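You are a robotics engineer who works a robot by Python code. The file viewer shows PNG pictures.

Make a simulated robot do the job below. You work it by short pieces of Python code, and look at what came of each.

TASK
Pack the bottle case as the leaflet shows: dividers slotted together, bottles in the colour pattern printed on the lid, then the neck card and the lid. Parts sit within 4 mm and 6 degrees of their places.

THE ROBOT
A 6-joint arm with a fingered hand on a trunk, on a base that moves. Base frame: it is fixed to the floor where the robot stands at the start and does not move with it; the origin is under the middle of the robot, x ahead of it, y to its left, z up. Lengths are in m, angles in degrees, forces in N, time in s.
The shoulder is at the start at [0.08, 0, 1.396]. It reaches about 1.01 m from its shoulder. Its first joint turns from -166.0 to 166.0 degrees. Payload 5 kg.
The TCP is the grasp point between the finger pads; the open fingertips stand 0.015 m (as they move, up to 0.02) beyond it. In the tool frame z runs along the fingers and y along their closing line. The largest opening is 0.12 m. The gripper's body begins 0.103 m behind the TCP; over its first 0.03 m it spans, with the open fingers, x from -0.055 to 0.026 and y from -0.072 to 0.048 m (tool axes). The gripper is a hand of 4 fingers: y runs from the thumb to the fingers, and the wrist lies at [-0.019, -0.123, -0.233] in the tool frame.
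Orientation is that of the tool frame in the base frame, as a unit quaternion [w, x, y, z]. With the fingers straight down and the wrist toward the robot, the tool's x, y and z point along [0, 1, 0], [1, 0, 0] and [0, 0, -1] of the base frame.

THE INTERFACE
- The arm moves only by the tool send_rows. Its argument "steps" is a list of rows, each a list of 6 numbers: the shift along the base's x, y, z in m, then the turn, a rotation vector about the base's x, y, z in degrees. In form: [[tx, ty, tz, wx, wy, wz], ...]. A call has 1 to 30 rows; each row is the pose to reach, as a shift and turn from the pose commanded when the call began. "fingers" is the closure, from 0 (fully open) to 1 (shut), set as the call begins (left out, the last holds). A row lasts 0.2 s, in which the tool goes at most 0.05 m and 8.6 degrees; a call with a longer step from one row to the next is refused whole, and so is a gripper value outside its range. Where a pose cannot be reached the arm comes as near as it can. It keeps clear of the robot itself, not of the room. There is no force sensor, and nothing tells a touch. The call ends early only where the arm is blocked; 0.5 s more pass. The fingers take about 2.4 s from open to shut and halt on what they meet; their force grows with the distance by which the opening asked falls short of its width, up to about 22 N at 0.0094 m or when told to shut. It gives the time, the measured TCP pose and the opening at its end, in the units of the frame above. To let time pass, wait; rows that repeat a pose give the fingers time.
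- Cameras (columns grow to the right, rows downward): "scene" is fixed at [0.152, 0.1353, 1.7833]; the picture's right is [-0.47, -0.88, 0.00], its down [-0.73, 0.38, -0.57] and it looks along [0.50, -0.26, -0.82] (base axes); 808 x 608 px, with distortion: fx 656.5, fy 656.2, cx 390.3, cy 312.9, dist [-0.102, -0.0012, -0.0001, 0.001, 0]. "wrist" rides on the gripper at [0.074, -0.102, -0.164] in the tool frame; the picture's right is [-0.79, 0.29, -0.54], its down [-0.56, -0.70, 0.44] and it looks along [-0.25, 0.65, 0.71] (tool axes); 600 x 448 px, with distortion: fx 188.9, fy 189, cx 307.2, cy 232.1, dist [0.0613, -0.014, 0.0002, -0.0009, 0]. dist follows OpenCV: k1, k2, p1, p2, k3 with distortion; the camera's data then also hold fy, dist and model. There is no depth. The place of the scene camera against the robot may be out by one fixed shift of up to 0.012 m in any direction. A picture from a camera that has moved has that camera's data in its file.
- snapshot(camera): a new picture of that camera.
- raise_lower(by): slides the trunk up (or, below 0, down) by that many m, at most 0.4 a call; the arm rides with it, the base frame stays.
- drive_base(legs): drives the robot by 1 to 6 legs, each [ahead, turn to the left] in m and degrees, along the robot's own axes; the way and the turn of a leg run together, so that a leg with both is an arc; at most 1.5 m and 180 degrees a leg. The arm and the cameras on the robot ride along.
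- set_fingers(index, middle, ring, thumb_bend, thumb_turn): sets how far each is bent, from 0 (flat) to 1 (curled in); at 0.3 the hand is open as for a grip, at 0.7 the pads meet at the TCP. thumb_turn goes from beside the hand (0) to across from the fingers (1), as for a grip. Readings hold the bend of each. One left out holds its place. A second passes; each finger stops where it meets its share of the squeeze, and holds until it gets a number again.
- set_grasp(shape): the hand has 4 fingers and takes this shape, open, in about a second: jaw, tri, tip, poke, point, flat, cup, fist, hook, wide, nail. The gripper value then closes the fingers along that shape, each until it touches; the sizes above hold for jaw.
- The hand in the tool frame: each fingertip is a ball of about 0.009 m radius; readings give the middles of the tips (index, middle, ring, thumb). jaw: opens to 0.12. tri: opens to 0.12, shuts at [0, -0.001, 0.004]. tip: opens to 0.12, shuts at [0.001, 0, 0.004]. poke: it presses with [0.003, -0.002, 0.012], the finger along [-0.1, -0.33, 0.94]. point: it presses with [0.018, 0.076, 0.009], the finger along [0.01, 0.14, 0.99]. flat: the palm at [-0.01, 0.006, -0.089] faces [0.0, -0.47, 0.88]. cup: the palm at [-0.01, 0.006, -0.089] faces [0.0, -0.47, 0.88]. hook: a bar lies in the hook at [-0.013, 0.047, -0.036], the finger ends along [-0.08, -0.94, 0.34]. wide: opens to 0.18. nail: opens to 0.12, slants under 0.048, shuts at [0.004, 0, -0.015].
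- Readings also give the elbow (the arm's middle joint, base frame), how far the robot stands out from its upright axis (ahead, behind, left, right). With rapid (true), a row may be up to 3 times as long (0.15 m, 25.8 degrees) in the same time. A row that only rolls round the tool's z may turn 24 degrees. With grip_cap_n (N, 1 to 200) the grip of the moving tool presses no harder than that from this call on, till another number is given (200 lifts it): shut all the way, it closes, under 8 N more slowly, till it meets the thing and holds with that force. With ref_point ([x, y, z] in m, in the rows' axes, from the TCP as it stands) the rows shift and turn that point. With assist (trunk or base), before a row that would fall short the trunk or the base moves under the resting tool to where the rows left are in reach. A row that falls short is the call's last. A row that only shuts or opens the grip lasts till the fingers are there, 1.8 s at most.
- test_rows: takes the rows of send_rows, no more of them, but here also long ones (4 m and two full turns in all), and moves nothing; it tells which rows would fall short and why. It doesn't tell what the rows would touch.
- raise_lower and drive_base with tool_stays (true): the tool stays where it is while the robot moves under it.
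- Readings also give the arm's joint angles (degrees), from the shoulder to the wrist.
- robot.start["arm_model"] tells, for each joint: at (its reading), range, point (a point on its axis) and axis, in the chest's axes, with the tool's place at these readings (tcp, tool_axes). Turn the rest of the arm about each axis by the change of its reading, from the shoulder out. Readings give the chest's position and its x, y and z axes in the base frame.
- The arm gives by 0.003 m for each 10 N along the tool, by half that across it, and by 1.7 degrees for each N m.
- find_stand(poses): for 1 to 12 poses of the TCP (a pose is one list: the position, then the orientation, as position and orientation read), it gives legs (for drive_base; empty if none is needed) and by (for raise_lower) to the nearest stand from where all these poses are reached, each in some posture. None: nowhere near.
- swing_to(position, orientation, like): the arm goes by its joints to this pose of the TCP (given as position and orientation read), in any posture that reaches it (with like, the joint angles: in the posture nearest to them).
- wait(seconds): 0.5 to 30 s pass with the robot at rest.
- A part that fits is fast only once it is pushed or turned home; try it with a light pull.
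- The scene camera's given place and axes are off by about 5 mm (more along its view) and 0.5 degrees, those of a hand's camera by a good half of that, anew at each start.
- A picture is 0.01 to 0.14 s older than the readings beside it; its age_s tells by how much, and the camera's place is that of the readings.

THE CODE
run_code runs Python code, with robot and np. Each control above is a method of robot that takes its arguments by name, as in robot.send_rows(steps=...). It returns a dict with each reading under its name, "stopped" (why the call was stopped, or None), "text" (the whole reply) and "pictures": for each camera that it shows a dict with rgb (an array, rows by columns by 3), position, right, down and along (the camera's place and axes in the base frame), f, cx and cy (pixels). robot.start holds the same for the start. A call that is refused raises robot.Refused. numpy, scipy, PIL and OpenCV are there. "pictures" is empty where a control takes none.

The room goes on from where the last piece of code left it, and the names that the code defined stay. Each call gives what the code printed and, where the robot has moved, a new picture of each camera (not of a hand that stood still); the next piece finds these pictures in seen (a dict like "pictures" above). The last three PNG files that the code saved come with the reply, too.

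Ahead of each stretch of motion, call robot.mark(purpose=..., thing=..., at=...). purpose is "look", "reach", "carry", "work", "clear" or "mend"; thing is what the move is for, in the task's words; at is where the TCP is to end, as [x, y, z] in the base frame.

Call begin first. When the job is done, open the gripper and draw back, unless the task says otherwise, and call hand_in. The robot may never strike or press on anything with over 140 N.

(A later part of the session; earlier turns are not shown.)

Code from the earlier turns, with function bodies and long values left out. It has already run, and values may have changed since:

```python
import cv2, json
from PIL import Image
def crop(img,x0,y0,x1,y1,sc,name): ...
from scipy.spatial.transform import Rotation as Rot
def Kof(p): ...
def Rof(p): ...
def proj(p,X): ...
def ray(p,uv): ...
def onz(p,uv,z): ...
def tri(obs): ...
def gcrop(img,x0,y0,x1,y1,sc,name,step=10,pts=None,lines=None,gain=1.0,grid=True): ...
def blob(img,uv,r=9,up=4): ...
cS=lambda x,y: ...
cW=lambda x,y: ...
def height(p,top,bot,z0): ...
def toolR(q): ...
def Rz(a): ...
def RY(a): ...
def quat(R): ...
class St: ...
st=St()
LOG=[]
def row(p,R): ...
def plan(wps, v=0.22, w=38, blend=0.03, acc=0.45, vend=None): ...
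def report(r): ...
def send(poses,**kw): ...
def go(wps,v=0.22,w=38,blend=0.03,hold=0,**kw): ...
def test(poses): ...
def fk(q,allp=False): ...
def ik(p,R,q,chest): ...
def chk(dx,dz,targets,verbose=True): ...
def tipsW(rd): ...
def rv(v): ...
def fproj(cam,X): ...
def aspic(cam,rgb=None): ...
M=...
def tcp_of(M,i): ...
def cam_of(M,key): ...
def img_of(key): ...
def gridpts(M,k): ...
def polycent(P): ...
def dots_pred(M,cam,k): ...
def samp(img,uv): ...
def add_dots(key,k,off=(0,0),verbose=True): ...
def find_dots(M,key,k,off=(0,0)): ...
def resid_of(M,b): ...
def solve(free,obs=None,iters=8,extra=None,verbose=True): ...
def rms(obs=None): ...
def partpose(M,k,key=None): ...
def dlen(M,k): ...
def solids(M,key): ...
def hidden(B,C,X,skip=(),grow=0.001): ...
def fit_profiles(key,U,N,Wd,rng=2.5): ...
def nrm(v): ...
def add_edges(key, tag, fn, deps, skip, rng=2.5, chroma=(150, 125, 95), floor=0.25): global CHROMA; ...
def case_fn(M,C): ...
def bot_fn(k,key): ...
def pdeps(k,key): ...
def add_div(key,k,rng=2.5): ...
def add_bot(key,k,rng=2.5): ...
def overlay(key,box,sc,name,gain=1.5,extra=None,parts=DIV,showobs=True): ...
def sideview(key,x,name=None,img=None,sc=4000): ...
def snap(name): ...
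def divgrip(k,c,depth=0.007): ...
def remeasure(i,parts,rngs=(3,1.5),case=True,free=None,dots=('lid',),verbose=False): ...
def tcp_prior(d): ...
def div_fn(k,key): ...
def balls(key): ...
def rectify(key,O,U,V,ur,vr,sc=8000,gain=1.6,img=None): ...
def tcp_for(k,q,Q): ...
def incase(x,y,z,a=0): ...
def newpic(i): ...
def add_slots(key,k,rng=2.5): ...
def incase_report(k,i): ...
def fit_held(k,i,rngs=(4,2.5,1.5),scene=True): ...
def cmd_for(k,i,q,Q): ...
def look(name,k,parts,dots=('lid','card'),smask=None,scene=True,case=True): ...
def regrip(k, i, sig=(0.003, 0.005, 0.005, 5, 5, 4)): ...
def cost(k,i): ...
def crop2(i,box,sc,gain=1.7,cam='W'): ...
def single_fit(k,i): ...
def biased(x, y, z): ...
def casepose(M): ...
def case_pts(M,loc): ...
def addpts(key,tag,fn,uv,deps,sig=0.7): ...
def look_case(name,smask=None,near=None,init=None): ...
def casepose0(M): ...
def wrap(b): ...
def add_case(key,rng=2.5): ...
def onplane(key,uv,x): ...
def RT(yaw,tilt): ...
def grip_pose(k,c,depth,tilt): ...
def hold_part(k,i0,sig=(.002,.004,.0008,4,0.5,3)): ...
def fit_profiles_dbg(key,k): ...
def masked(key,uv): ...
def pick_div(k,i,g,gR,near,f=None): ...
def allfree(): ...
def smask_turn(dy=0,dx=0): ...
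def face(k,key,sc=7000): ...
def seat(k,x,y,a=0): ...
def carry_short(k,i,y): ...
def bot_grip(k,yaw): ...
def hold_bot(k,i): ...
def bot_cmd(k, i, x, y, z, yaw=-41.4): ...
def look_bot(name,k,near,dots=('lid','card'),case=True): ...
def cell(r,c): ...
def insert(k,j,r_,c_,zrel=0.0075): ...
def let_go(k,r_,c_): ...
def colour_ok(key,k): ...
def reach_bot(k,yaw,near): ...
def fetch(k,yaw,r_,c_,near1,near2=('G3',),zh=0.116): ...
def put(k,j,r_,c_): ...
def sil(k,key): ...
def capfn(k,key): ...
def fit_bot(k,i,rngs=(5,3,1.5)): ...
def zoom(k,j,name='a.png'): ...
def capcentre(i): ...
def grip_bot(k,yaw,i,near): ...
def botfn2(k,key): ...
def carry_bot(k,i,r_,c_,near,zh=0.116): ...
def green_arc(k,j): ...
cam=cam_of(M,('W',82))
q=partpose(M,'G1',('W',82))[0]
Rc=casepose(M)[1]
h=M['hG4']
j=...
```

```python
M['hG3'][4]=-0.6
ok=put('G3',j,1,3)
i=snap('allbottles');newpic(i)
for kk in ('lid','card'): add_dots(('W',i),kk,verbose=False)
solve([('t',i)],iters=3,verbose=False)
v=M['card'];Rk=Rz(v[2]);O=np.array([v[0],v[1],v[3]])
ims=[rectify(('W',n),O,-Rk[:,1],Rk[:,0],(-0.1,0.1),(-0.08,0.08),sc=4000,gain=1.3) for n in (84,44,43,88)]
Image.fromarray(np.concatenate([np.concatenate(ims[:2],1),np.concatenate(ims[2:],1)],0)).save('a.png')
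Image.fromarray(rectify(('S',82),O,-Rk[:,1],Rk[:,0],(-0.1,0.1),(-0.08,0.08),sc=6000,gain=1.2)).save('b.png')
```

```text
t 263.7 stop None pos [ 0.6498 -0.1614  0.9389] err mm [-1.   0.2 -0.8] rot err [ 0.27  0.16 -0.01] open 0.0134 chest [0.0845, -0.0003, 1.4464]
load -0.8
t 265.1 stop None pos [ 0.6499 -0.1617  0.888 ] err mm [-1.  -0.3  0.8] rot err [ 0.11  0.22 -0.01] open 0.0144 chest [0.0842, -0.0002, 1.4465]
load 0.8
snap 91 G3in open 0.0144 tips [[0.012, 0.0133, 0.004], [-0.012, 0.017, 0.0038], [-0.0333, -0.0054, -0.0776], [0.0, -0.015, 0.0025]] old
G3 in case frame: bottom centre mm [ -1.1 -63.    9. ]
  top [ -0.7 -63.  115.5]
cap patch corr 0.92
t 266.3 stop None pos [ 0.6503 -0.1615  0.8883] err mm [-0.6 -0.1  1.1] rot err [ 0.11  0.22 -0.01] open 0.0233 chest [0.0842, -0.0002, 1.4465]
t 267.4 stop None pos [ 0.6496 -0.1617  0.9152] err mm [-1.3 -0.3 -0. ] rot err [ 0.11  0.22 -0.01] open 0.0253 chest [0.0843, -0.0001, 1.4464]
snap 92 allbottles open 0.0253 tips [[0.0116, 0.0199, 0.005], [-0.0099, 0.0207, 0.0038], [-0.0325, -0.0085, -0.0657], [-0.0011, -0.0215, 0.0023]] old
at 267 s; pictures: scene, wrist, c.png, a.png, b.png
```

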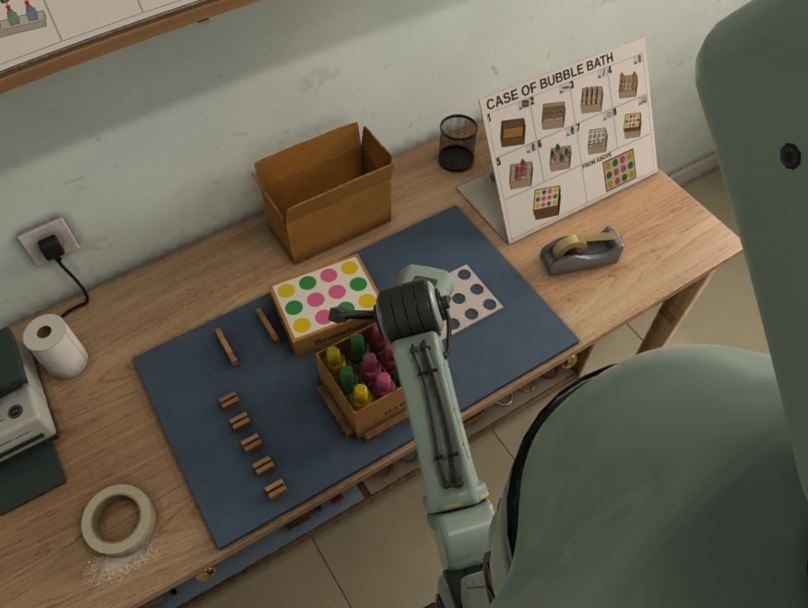

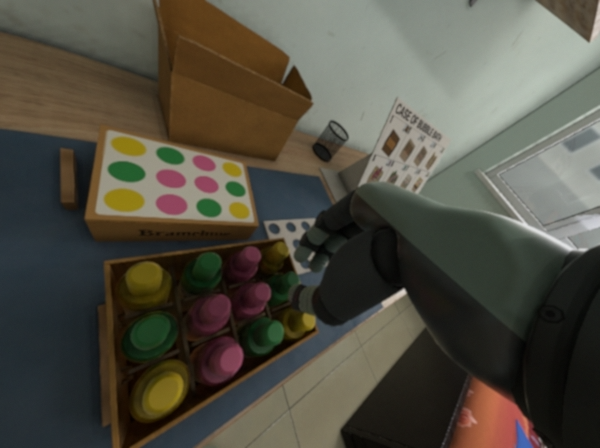

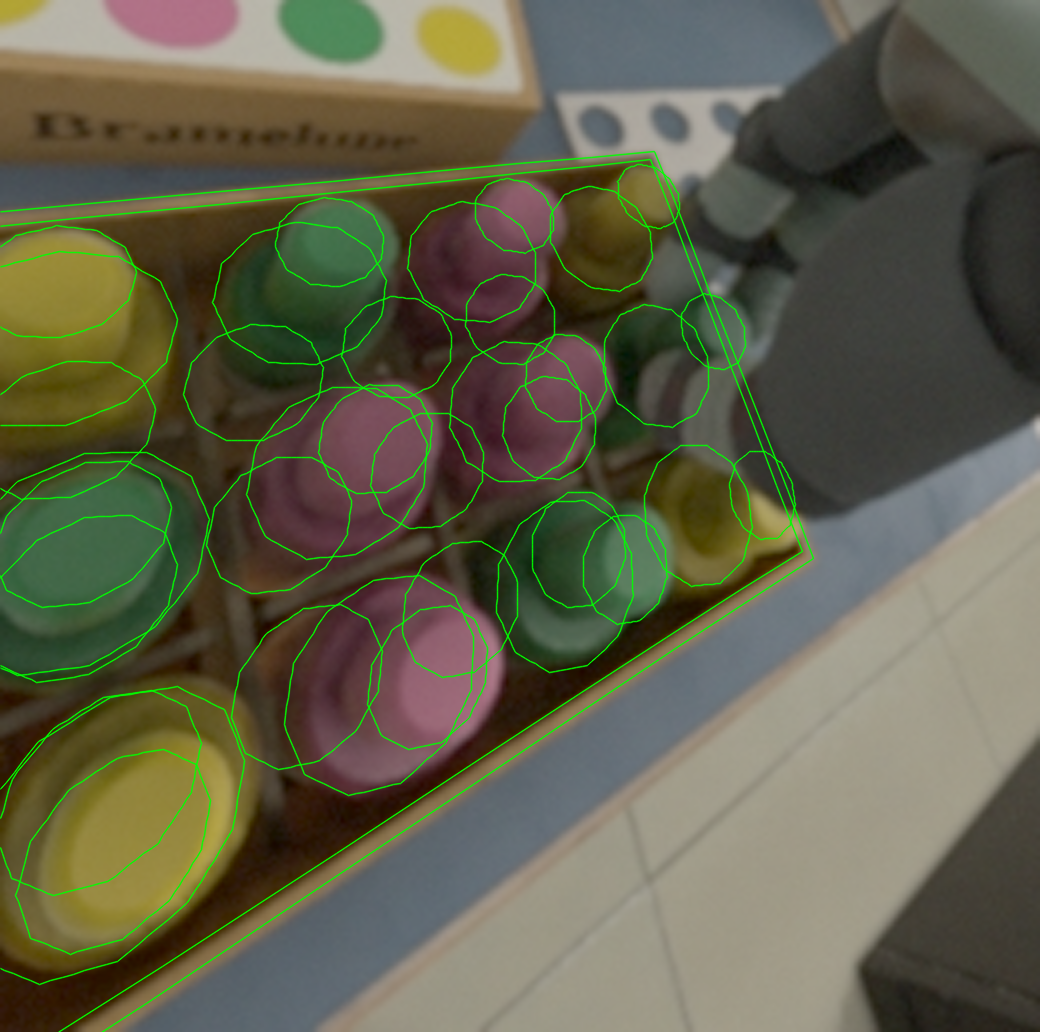

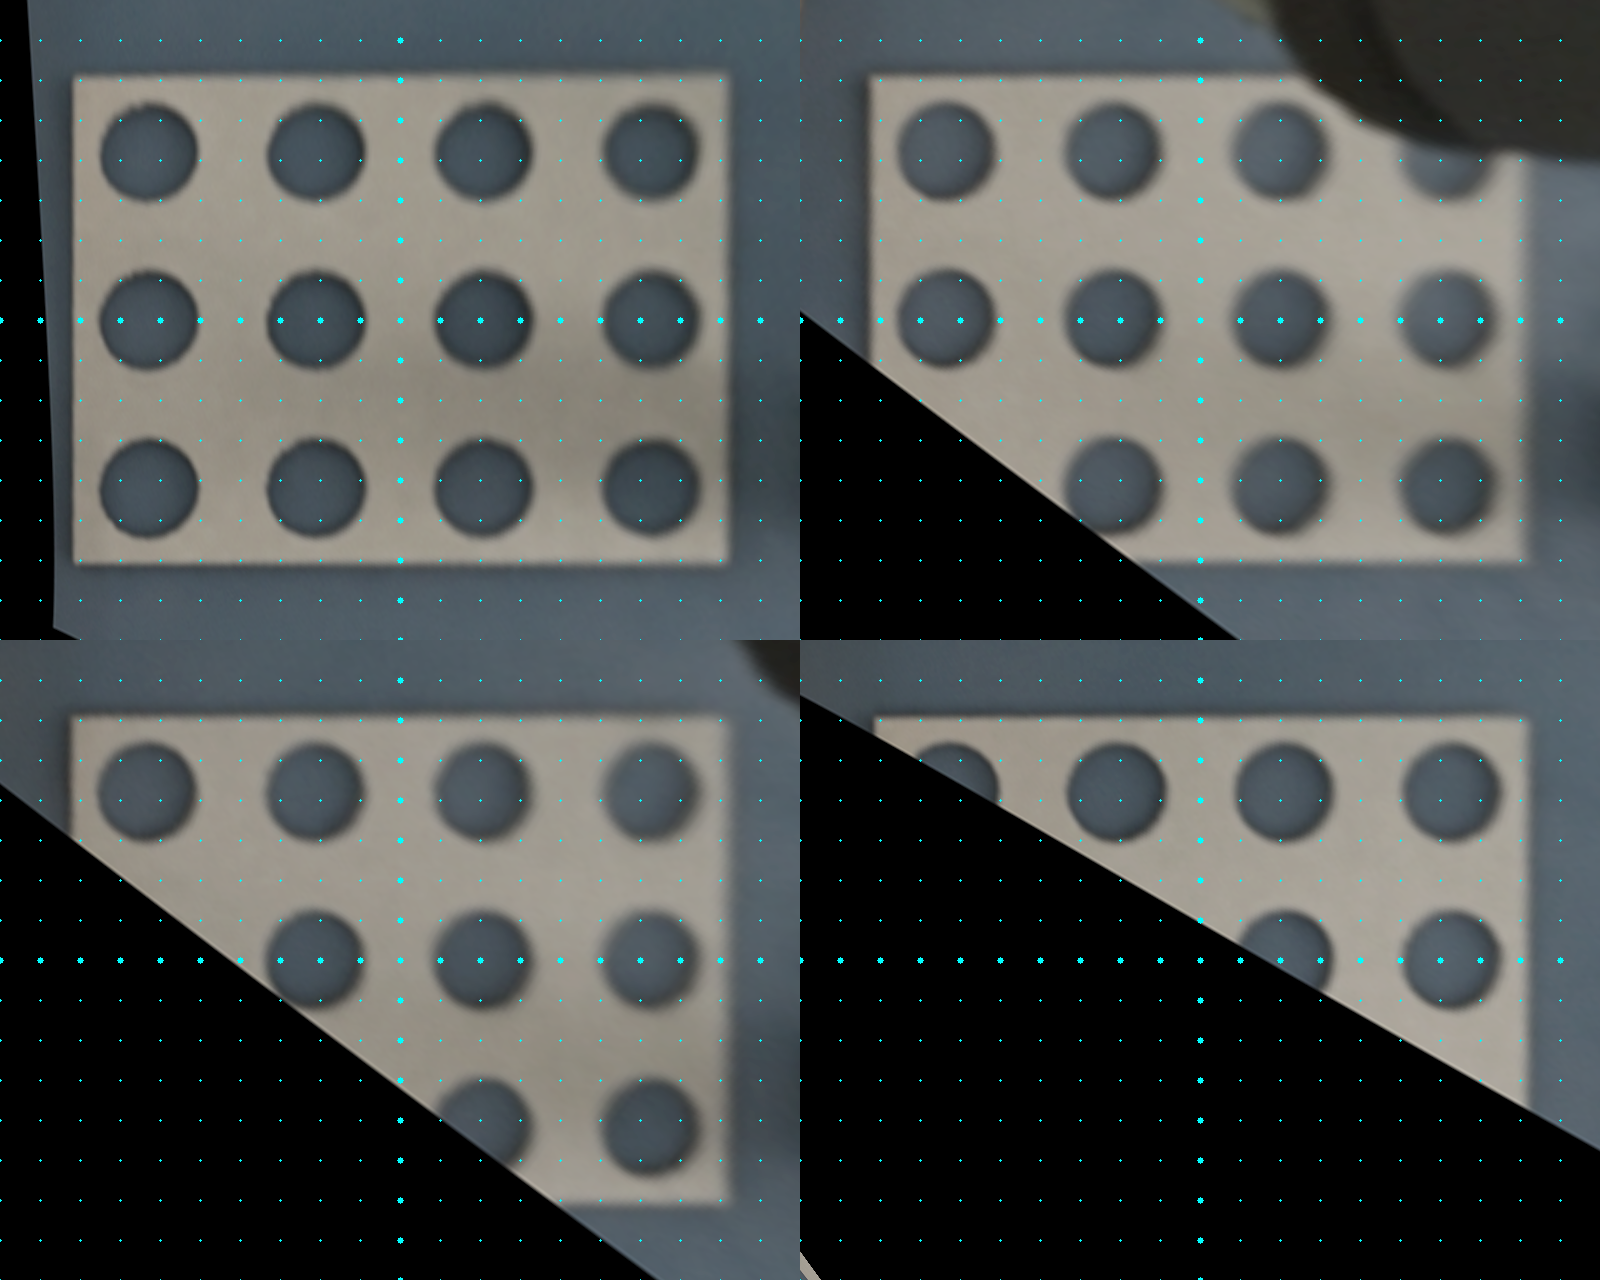

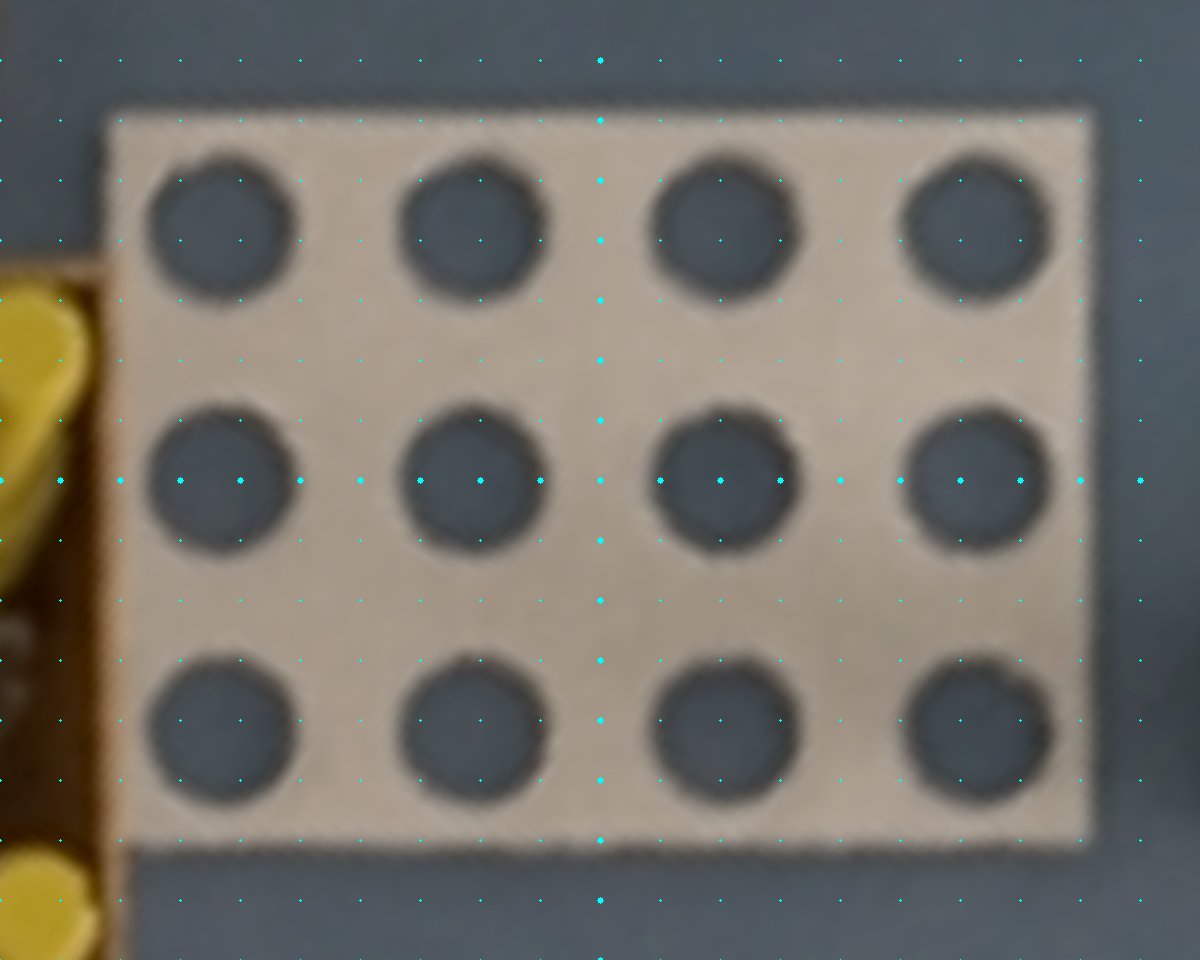

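```python
PS=aspic(cam_of(M,('S',92)))
C4=onz(PS,[(136,359),(456,205),(579,343),(221,547)],0.776);print(C4)
tiles=[];info=[]
for ci,keys in ((0,[('S',92),('W',68),('W',72),('W',52),('W',37)]),(1,[('S',92),('W',88),('W',90),('W',92),('W',84)]),(3,[('S',92),('W',36),('W',37),('W',56),('W',57)])):
    row_=[]
    for key in keys:
        O=C4[ci];row_.append(rectify(key,O,[0,-1,0],[1,0,0],(-0.02,0.02),(-0.02,0.02),sc=7000,gain=1.5)[:279,:279])
    tiles.append(np.concatenate(row_,1))
Image.fromarray(np.concatenate(tiles,0)).save('a.png')
```

```text
[[ 0.9023  0.2713  0.776 ]
 [ 0.9513 -0.4367  0.776 ]
 [ 0.5512 -0.4572  0.776 ]
 [ 0.5111  0.2477  0.776 ]]
at 267 s; pictures: a.png
```

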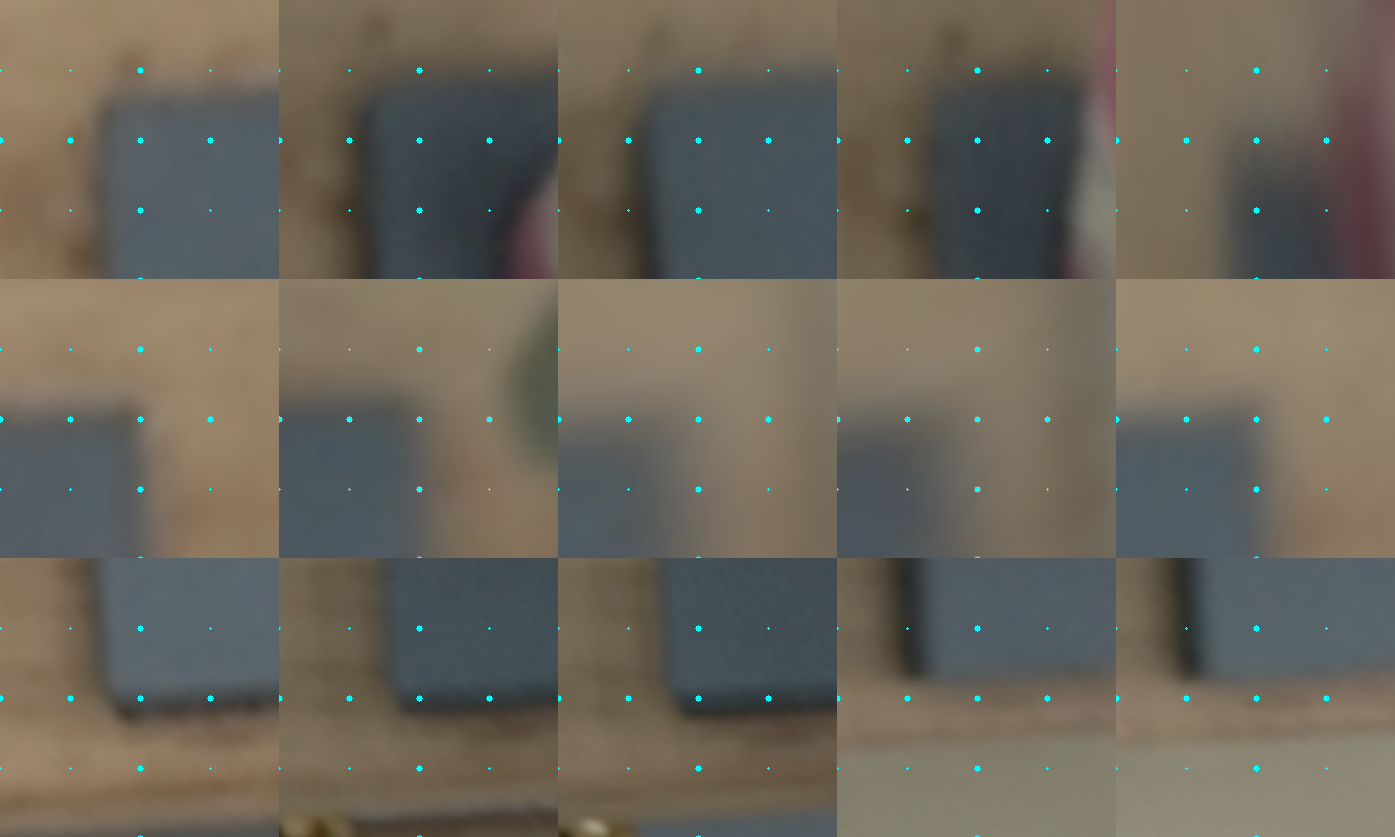

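```python
from scipy.optimize import least_squares
def matpts(v,edge,s):
    R=Rz(v[2]);O=np.array([v[0],v[1],v[3]])   # far right corner
    d=R@([0,1,0] if edge==0 else [-1,0,0]);return O+s[:,None]*d,d
v0=np.array([0.9555,-0.4385,3.55,0.772]);data=[]
for n in range(3,len(LOG)):
  for key in [('W',n)]+([('S',n)] if n in (36,82,56,84,92) else []):
    if key[0]=='W' and ('t',n) not in M: continue
    cam=cam_of(M,key);im=img_of(key)
    for edge,s in ((0,np.arange(0.02,0.70,0.012)),(1,np.arange(0.02,0.39,0.012))):
        X,d=matpts(v0,edge,s);ok=((X-cam[0])@cam[1][2])/np.linalg.norm(X-cam[0],axis=1)>0.62
        out=Rz(v0[2])@([1,0,0] if edge==0 else [0,-1,0])
        if ((X[0]-cam[0])@out)<0.02: continue
        if not ok.any(): continue
        X=X[ok];ss=s[ok];U=fproj(cam,X);t=fproj(cam,X+d*1e-4)-U;t/=np.linalg.norm(t,axis=1,keepdims=True);N=np.c_[-t[:,1],t[:,0]];N*=np.sign(((fproj(cam,X+out*1e-4)-U)*N).sum(1))[:,None]
        g=~masked(key,U)&~masked(key,U+6*N)&~masked(key,U-6*N)
        if not g.any(): continue
        U,N,ss=U[g],N[g],ss[g];a=samp(im,U-5*N);b=samp(im,U+5*N)
        g=(a[:,2]>a[:,0]*1.08)&(a[:,1]<a[:,2])&(b[:,0]>b[:,2]*1.1)&(b[:,0]<b[:,2]*1.75)
        if g.sum()<3: continue
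        U,N,ss=U[g],N[g],ss[g];o=fit_profiles(key,U,N,np.zeros(len(U)),3.0);g=o[:,1]<0.35
        if g.sum()>=3: data.append((key,cam,edge,ss[g],U[g]+N[g]*o[g,:1],N[g]))
def res(v):
    return np.concatenate([((fproj(cam,matpts(v,e,s)[0])-U)*N).sum(1)+v[4] for key,cam,e,s,U,N in data])
print(len(data),sum(len(d[3]) for d in data))
for fixb in (None,0.0,-0.3):
    f=(lambda v:res(v)) if fixb is None else (lambda v:res(np.r_[v[:4],fixb]))
    s_=least_squares(f,np.r_[v0,0],loss='soft_l1',f_scale=0.3,x_scale=[1e-3,1e-3,.1,1e-3,.1]);print(fixb,s_.x.round(4),np.median(abs(s_.fun)).round(3))
```

```text
130 1409
None [ 0.9583 -0.441   3.5974  0.7714 -0.2618] 0.132
0.0 [ 0.958  -0.4409  3.576   0.7709  0.    ] 0.14
-0.3 [ 0.9584 -0.441   3.6007  0.7715  0.    ] 0.134
at 267 s; pictures: none, as the robot has not moved
```

```python
v=M['lid'];Rl=Rz(v[2]);Ol=np.array([v[0],v[1],v[3]])
ims=[rectify(k_,Ol,-Rl[:,1],Rl[:,0],(-0.1,0.1),(-0.08,0.08),sc=4000,gain=1.3) for k_ in (('W',46),('W',47),('S',36),('W',38))]
Image.fromarray(np.concatenate([np.concatenate(ims[:2],1),np.concatenate(ims[2:],1)],0)).save('a.png')
O=np.array([v[0],v[1],0.77])+Rl@[-0.069,0,0]
ims=[rectify(k_,O,-Rl[:,1],[0,0,1],(-0.1,0.1),(-0.012,0.065),sc=4000,gain=1.8) for k_ in (('W',47),('W',91),('W',50),('W',55),('S',20),('W',67))]
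O=np.array([v[0],v[1],0.77])+Rl@[0,0.09,0]
ims+=[rectify(k_,O,-Rl[:,0],[0,0,1],(-0.1,0.1),(-0.012,0.065),sc=4000,gain=1.8) for k_ in (('W',64),('W',49))]
Image.fromarray(np.concatenate([np.concatenate(ims[n:n+2],1) for n in range(0,8,2)],0)).save('b.png')
```

```text
at 267 s; pictures: a.png, b.png
```

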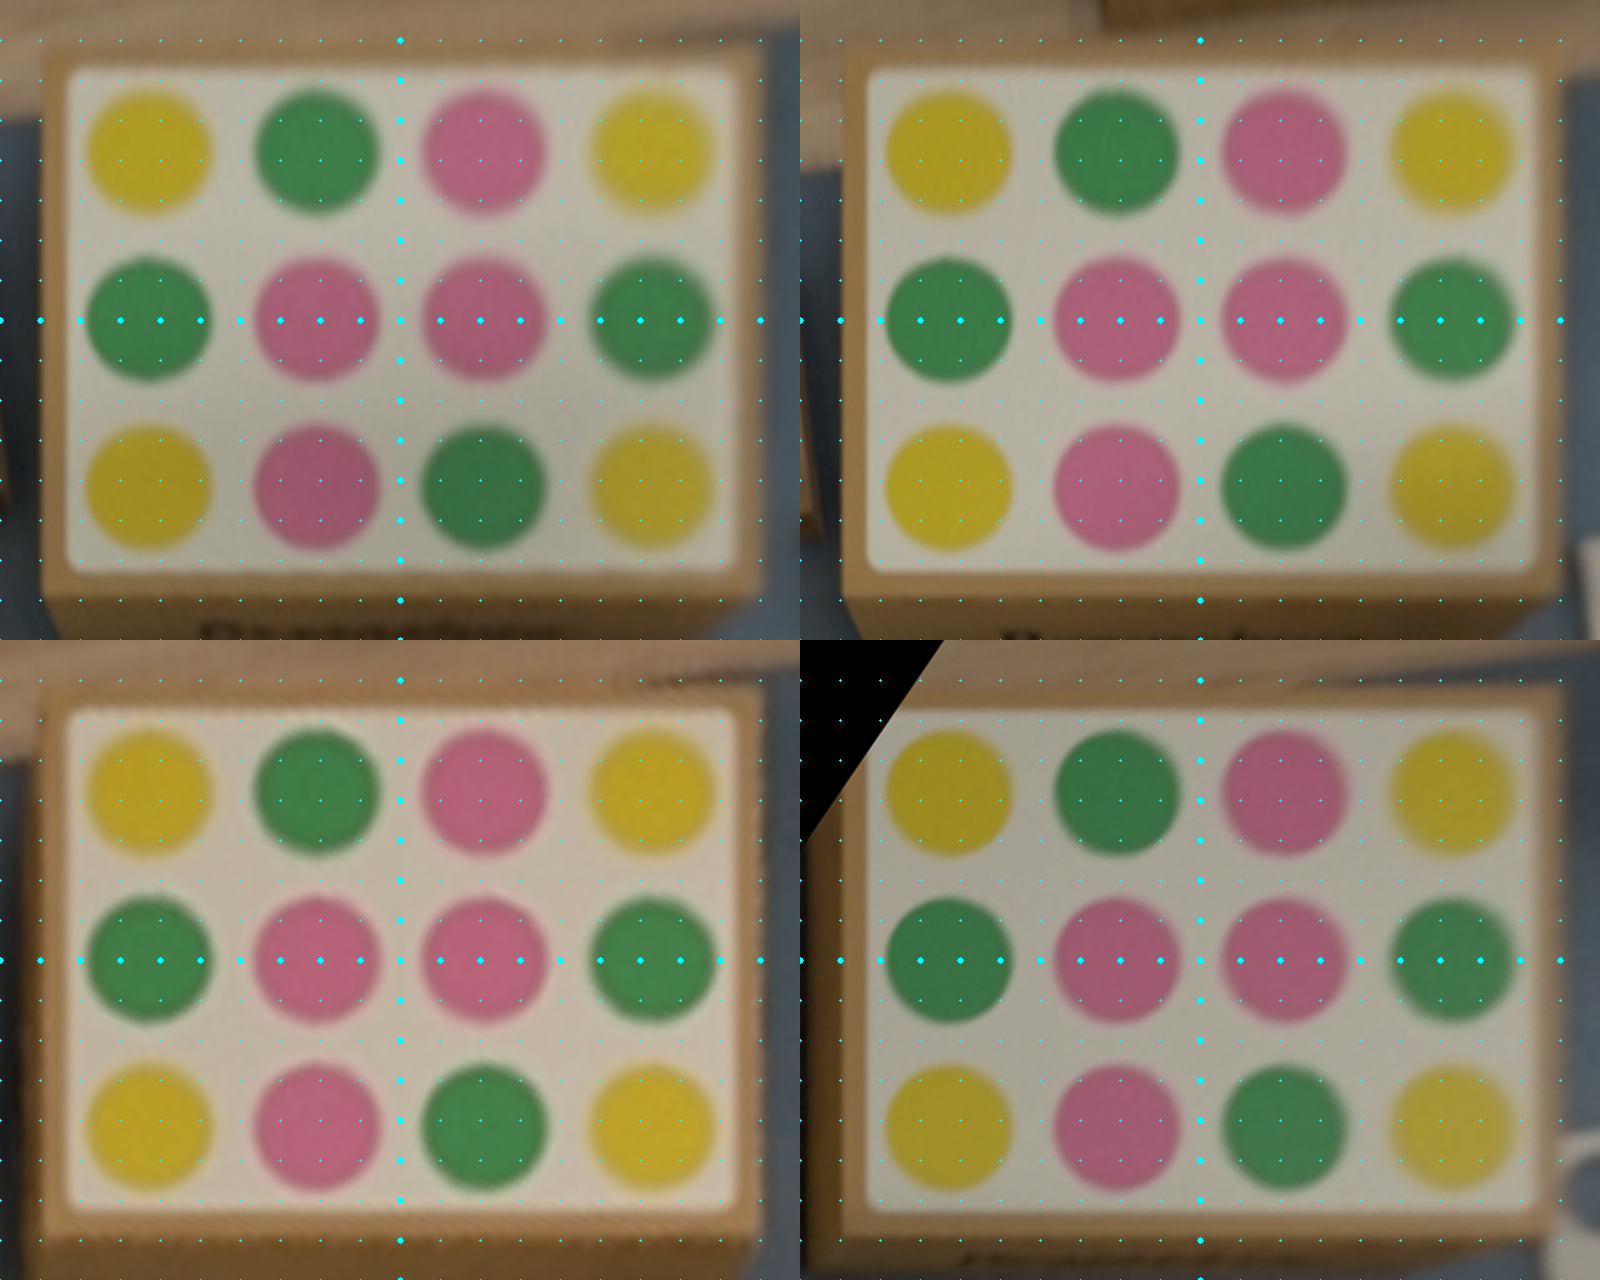

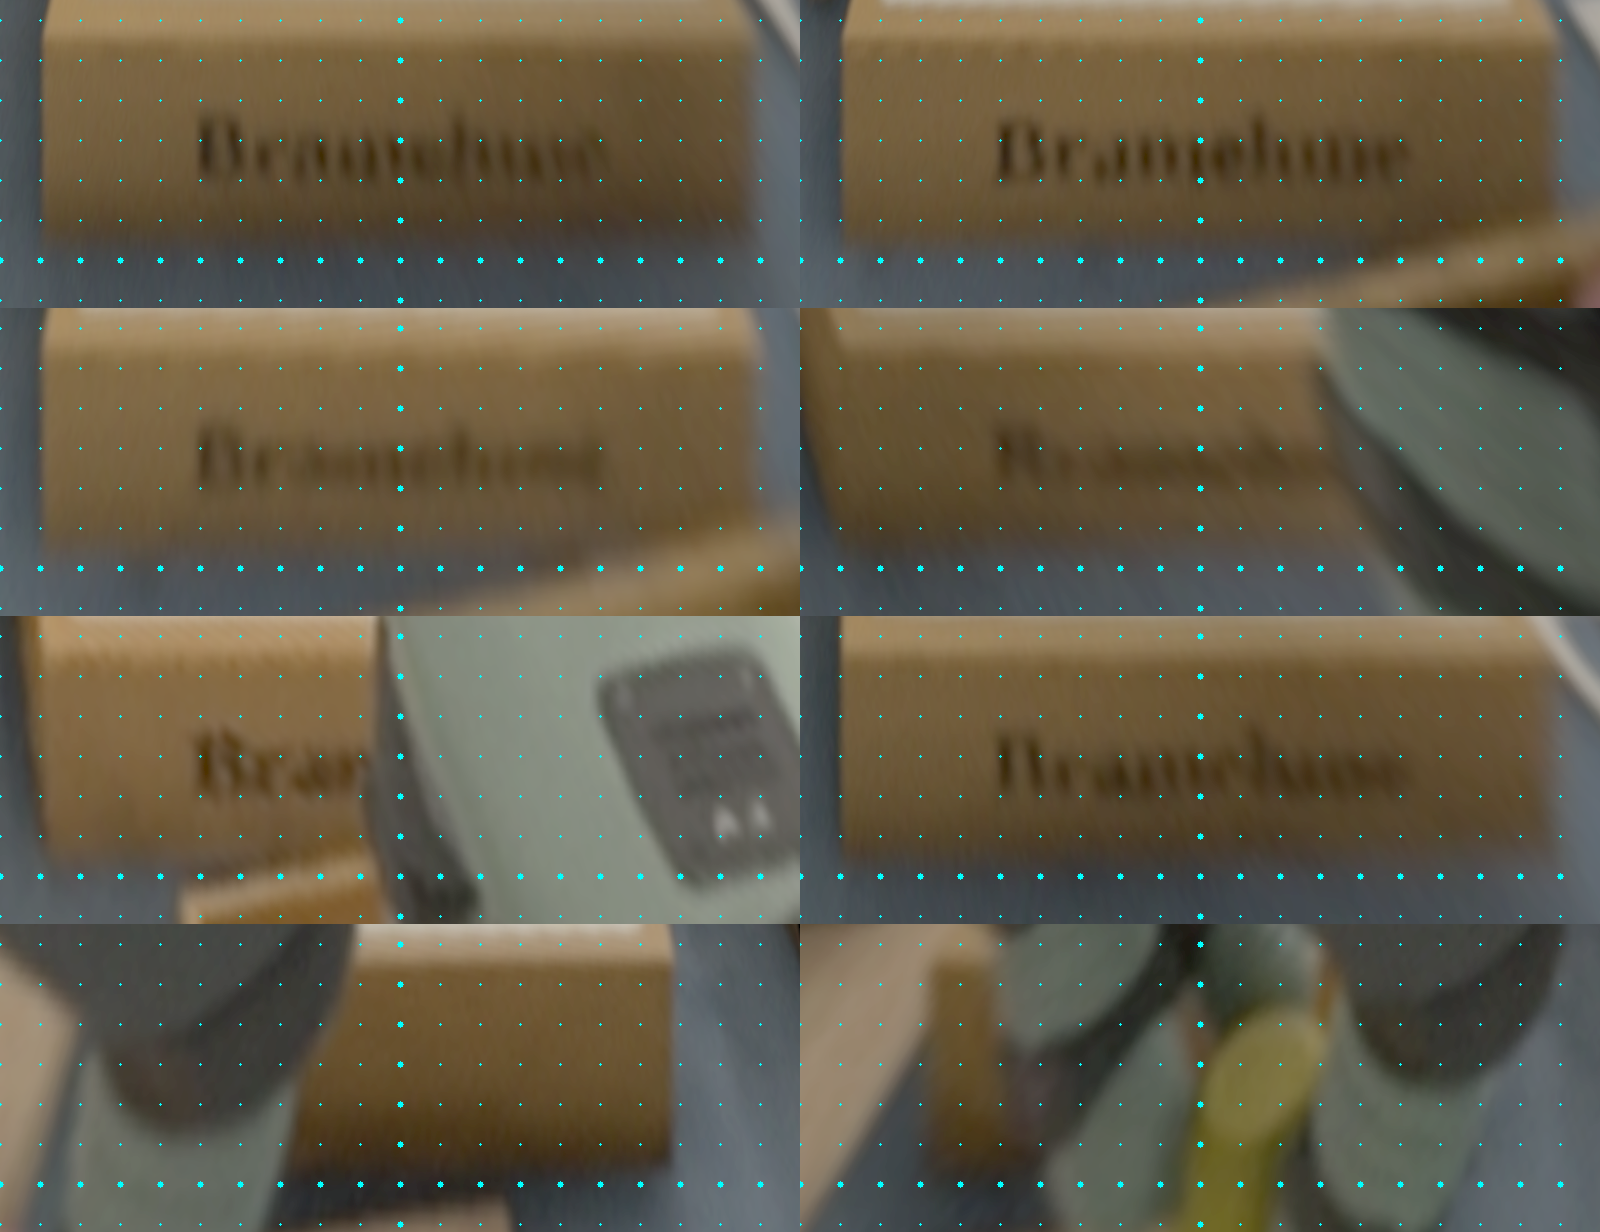

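```python
def rect_raw(key,z,xr,yr,sc):
    xs=np.arange(xr[1],xr[0],-1/sc);ys=np.arange(yr[1],yr[0],-1/sc);B,A=np.meshgrid(ys,xs)
    X=np.stack([A,B,np.full_like(A,z)],-1);cam=cam_of(M,key);Q=fproj(cam,X).astype(np.float32)
    ok=((X-cam[0])@cam[1][2])/np.linalg.norm(X-cam[0],axis=-1)>0.45
    return cv2.remap(img_of(key).astype(np.float32),Q[...,0],Q[...,1],cv2.INTER_CUBIC)*ok[...,None]
def enh(im):
    g=im.mean(2);m=((im[...,2]>im[...,0]*1.05)&(im[...,1]<im[...,2])).astype(np.float32);m=cv2.erode(m,np.ones((5,5)))
    bg=cv2.GaussianBlur(g*m,(0,0),12)/np.maximum(cv2.GaussianBlur(m,(0,0),12),1e-3)
    return np.clip(128+(g-bg)/np.maximum(bg,1)*1500*m,0,255).astype(np.uint8)
ims=[enh(rect_raw(k_,0.773,(0.50,0.96),(-0.46,0.28),1000)) for k_ in (('S',92),('W',60),('W',84),('W',72),('W',80),('W',56))]
Image.fromarray(np.concatenate([np.concatenate(ims[n:n+2],1) for n in range(0,6,2)],0)).save('a.png')
```

```text
at 267 s; pictures: a.png
```

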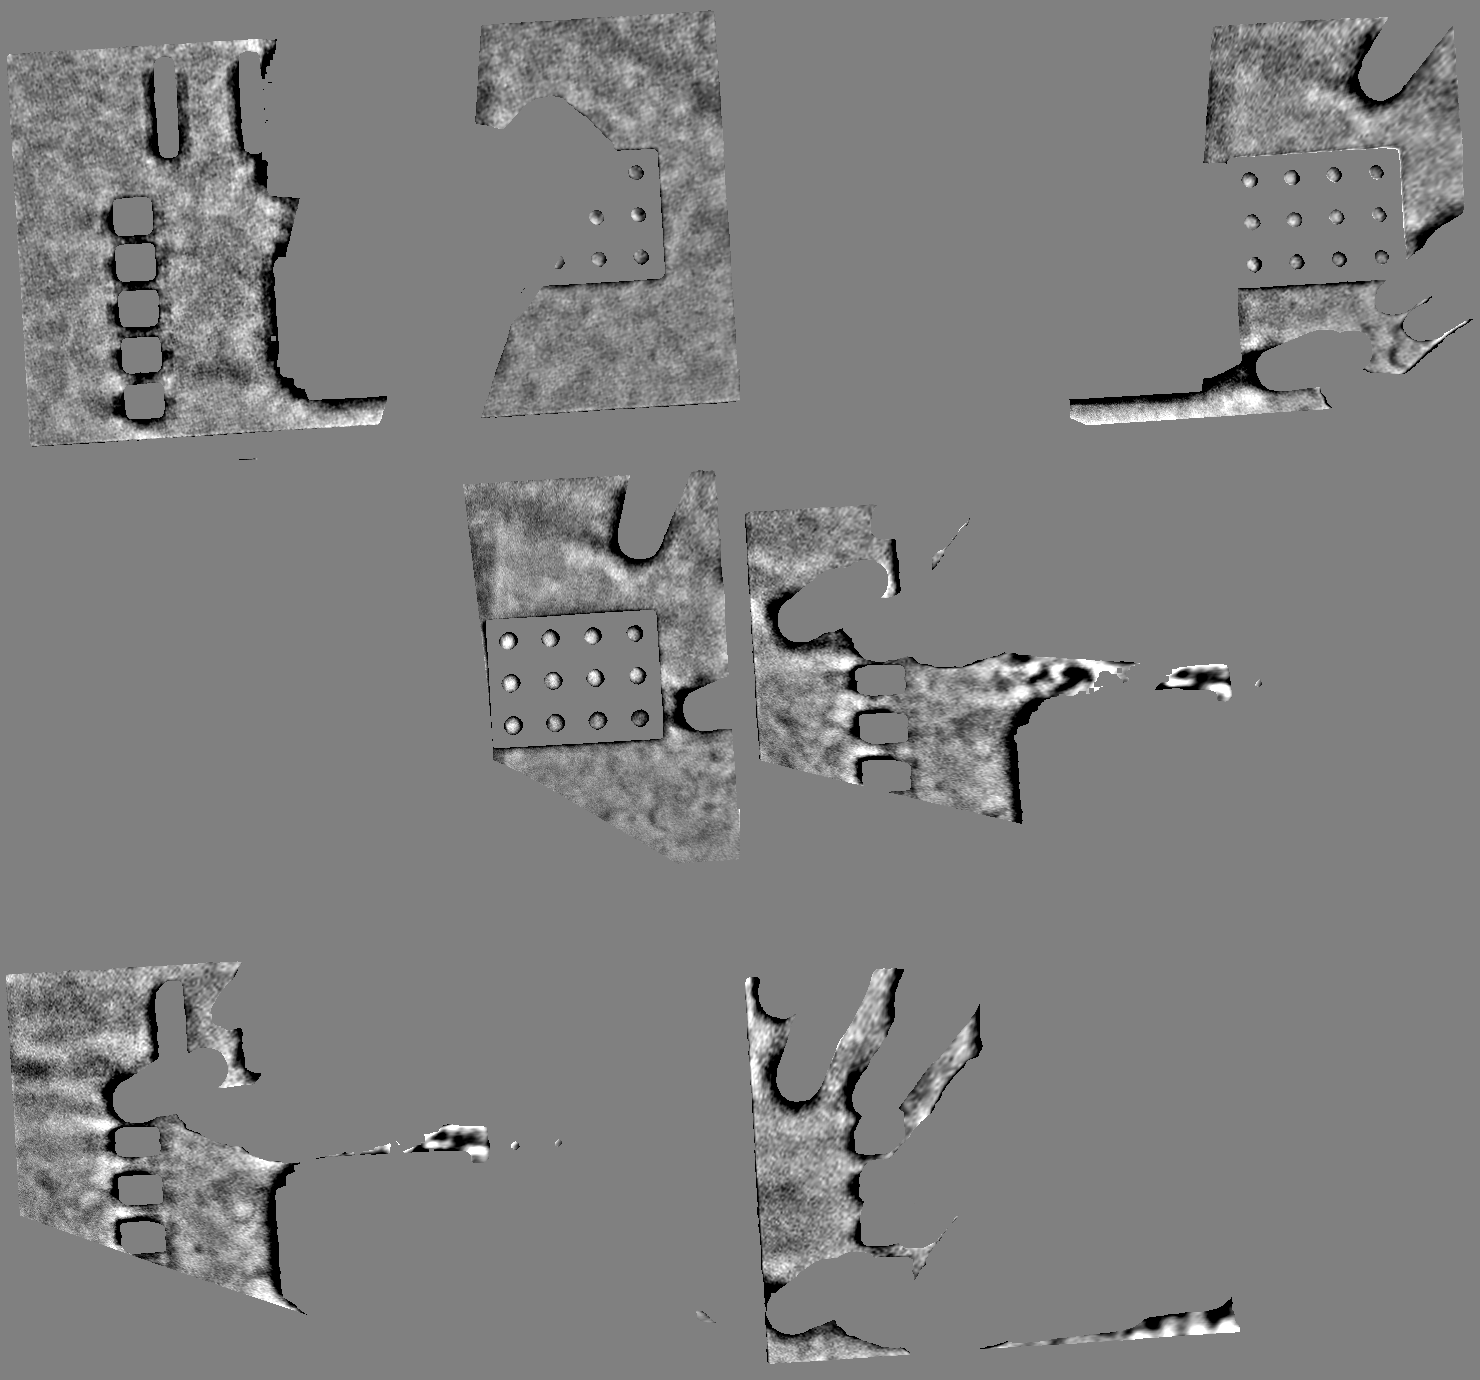

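```python
keys=[('W',n) for n in (33,34,35,38,39,40,43,44,46,47,48,49,50,51,54,55,58,59,60,61,62,63,66,67,70,71,72,73,74,75,76,77,78,79,80,81,82,83,84,85,86,87,88,89,90,91,92) if ('t',n) in M]+[('S',92),('S',36),('S',82)]
zs=np.arange(0.765,0.7831,0.002)
def band(key,z):
    im=rect_raw(key,z,(0.52,0.94),(-0.44,0.25),600);g=np.log(np.maximum(im.mean(2),1))
    m=((im[...,2]>im[...,0]*1.06)&(im[...,1]<im[...,2])&(im.mean(2)>35)).astype(np.uint8)
    if key[0]=='W':
        pass
    m=cv2.erode(m,np.ones((23,23),np.uint8))
    return cv2.GaussianBlur(g,(0,0),1.0)-cv2.GaussianBlur(g,(0,0),3.0),m.astype(bool)
B={k:[band(k,z) for z in zs] for k in keys}
xs=np.arange(0.94,0.52,-1/600);ys=np.arange(0.25,-0.44,-1/600);YY,XX=np.meshgrid(ys,xs)
RAT={k:np.stack([(XX-cam_of(M,k)[0][0]),(YY-cam_of(M,k)[0][1])],-1)/(cam_of(M,k)[0][2]-0.775) for k in keys}
MK={k:B[k][0][1]&B[k][-1][1]&(np.linalg.norm(RAT[k],axis=-1)<1.15)&(abs(B[k][4][0])<0.02) for k in keys}
for nm,reg in (('left',YY>0),('right',YY<-0.17)):
    num=np.zeros(len(zs));d1=np.zeros(len(zs));d2=np.zeros(len(zs));n=0
    for a in range(len(keys)):
        for b in range(a):
            ka,kb=keys[a],keys[b];m=MK[ka]&MK[kb]&reg
            if m.sum()<100: continue
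            m&=np.linalg.norm(RAT[ka]-RAT[kb],axis=-1)>0.6
            if m.sum()<100: continue
            n+=m.sum()
            for t in range(len(zs)):
                u,w=B[ka][t][0][m].clip(-.015,.015),B[kb][t][0][m].clip(-.015,.015);num[t]+=u@w;d1[t]+=u@u;d2[t]+=w@w
    c=num/np.sqrt(d1*d2);t=c.argmax();print(nm,n,c.round(3),'peak',zs[t]-0.002*0.5*(c[t+1]-c[t-1])/(c[t+1]+c[t-1]-2*c[t]) if 0<t<len(zs)-1 else None)
print(zs)
```

```text
left 242958 [0.148 0.181 0.204 0.218 0.213 0.194 0.177 0.156 0.136 0.116] peak 0.7714507291035313
right 134469 [0.21  0.245 0.277 0.292 0.295 0.286 0.258 0.219 0.18  0.143] peak 0.7725041558432486
[0.765 0.767 0.769 0.771 0.773 0.775 0.777 0.779 0.781 0.783]
at 267 s; pictures: none, as the robot has not moved
```

```python
ZS=0.773
v=M['card'];Rn=RY(v[2]-90)
c0=np.array([v[0],v[1],0.0]);cc=casepose(M)[0]
test([(c0+[0,0,0.92],Rn),(c0+[0,0,0.80],Rn),(c0+[0,0,0.76],Rn),(c0+[0,0,0.91],Rn),(np.r_[cc[:2],0.91],Rn),(np.r_[cc[:2],0.875],Rn)])
print(st.last['joint angles'],st.last['trunk travel left (down, up)'])
```

```text
every row is in reach
fingertips at the last pose, as now bent (base frame): [[0.659, -0.12, 0.869], [0.636, -0.122, 0.87], [0.612, -0.094, 0.941], [0.643, -0.078, 0.871]]
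[13.5, 3.1, 0.0, 111.0, -17.1, -79.4, 26.0] [-0.725, 0.115]
at 267 s; pictures: scene, wrist
```

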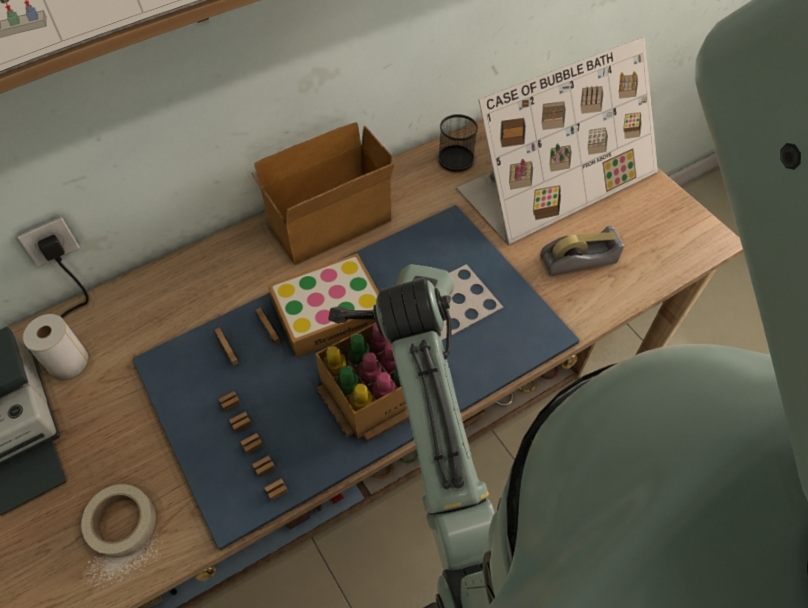

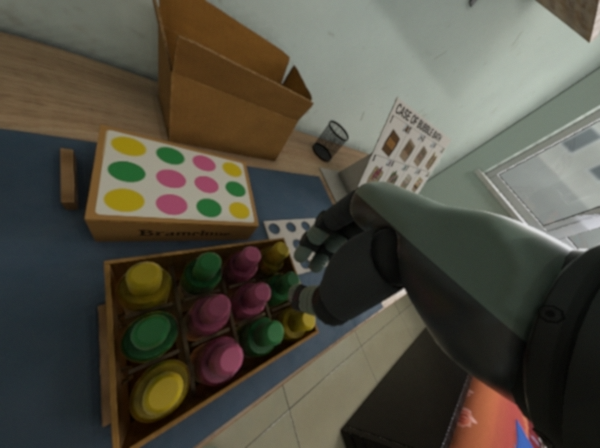

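```python
robot.mark(purpose="reach",thing="neck card",at=[v[0],v[1],0.768])
r=robot.set_grasp(shape='nail');report(r);print(r['fingertips'],r['bend'])
tp=c0-Rn@[0.004,0,0]
r=go([(np.r_[tp[:2]+[-0.012,0.018],0.915],Rn),(np.r_[tp[:2],0.86],Rn),(np.r_[tp[:2],0.795],Rn,0.1)],blend=0.035,fingers=0.78)
print(r['fingertips'],r['bend'])
i=snap('cardhover');newpic(i)
for kk in ('lid','card'): add_dots(('W',i),kk)
solve([('t',i)],iters=3,verbose=False)
p,R=tcp_of(M,i);print('actual-cmd mm',((p-st.p)*1e3).round(1),np.degrees(Rot.from_matrix(R@st.R.T).as_rotvec()).round(2))
overlay(('W',i),(230,190,400,360),6,'a.png',parts=[],extra=balls(('W',i)))
gcrop(LOG[i]['W']['rgb'],230,190,400,360,6,'b.png',gain=1.6,grid=False)
gcrop(LOG[i]['S']['rgb'],380,230,520,370,7,'c.png',gain=1.4,grid=False)
```

```text
t 268.3 stop None pos [ 0.6495 -0.1617  0.915 ] err mm [-1.4 -0.3 -0.2] rot err [ 0.11  0.22 -0.01] open 0.1113 chest [0.0842, -0.0002, 1.4464]
[[0.001, 0.063, 0.0053], [-0.0119, -0.0051, -0.051], [-0.0325, -0.0085, -0.0657], [0.0004, -0.068, 0.0031]] [0.32, 0.91, 0.95, 0.33, 0.97]
t 271.5 stop None pos [ 0.7358 -0.2938  0.7949] err mm [-0.6  0.6 -0.1] rot err [0.11 0.   0.08] open 0.026 chest [0.0842, -0.0002, 1.4465]
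[[0.0042, 0.0221, -0.0152], [-0.0128, -0.0052, -0.0544], [-0.0325, -0.0076, -0.0649], [0.0027, -0.0235, -0.0162]] [0.71, 0.93, 0.95, 0.48, 1.0]
snap 93 cardhover open 0.026 tips [[0.0042, 0.0221, -0.0152], [-0.0128, -0.0052, -0.0544], [-0.0325, -0.0076, -0.0649], [0.0027, -0.0235, -0.0162]] old
('W', 93) card [0, 1, 2, 3, 6, 8] 1.16 [0.7008 0.1619]
actual-cmd mm [-0.5 -0.8 -0.3] [ 0.13 -0.05 -0.05]
at 272 s; pictures: scene, wrist, a.png, b.png, c.png
```

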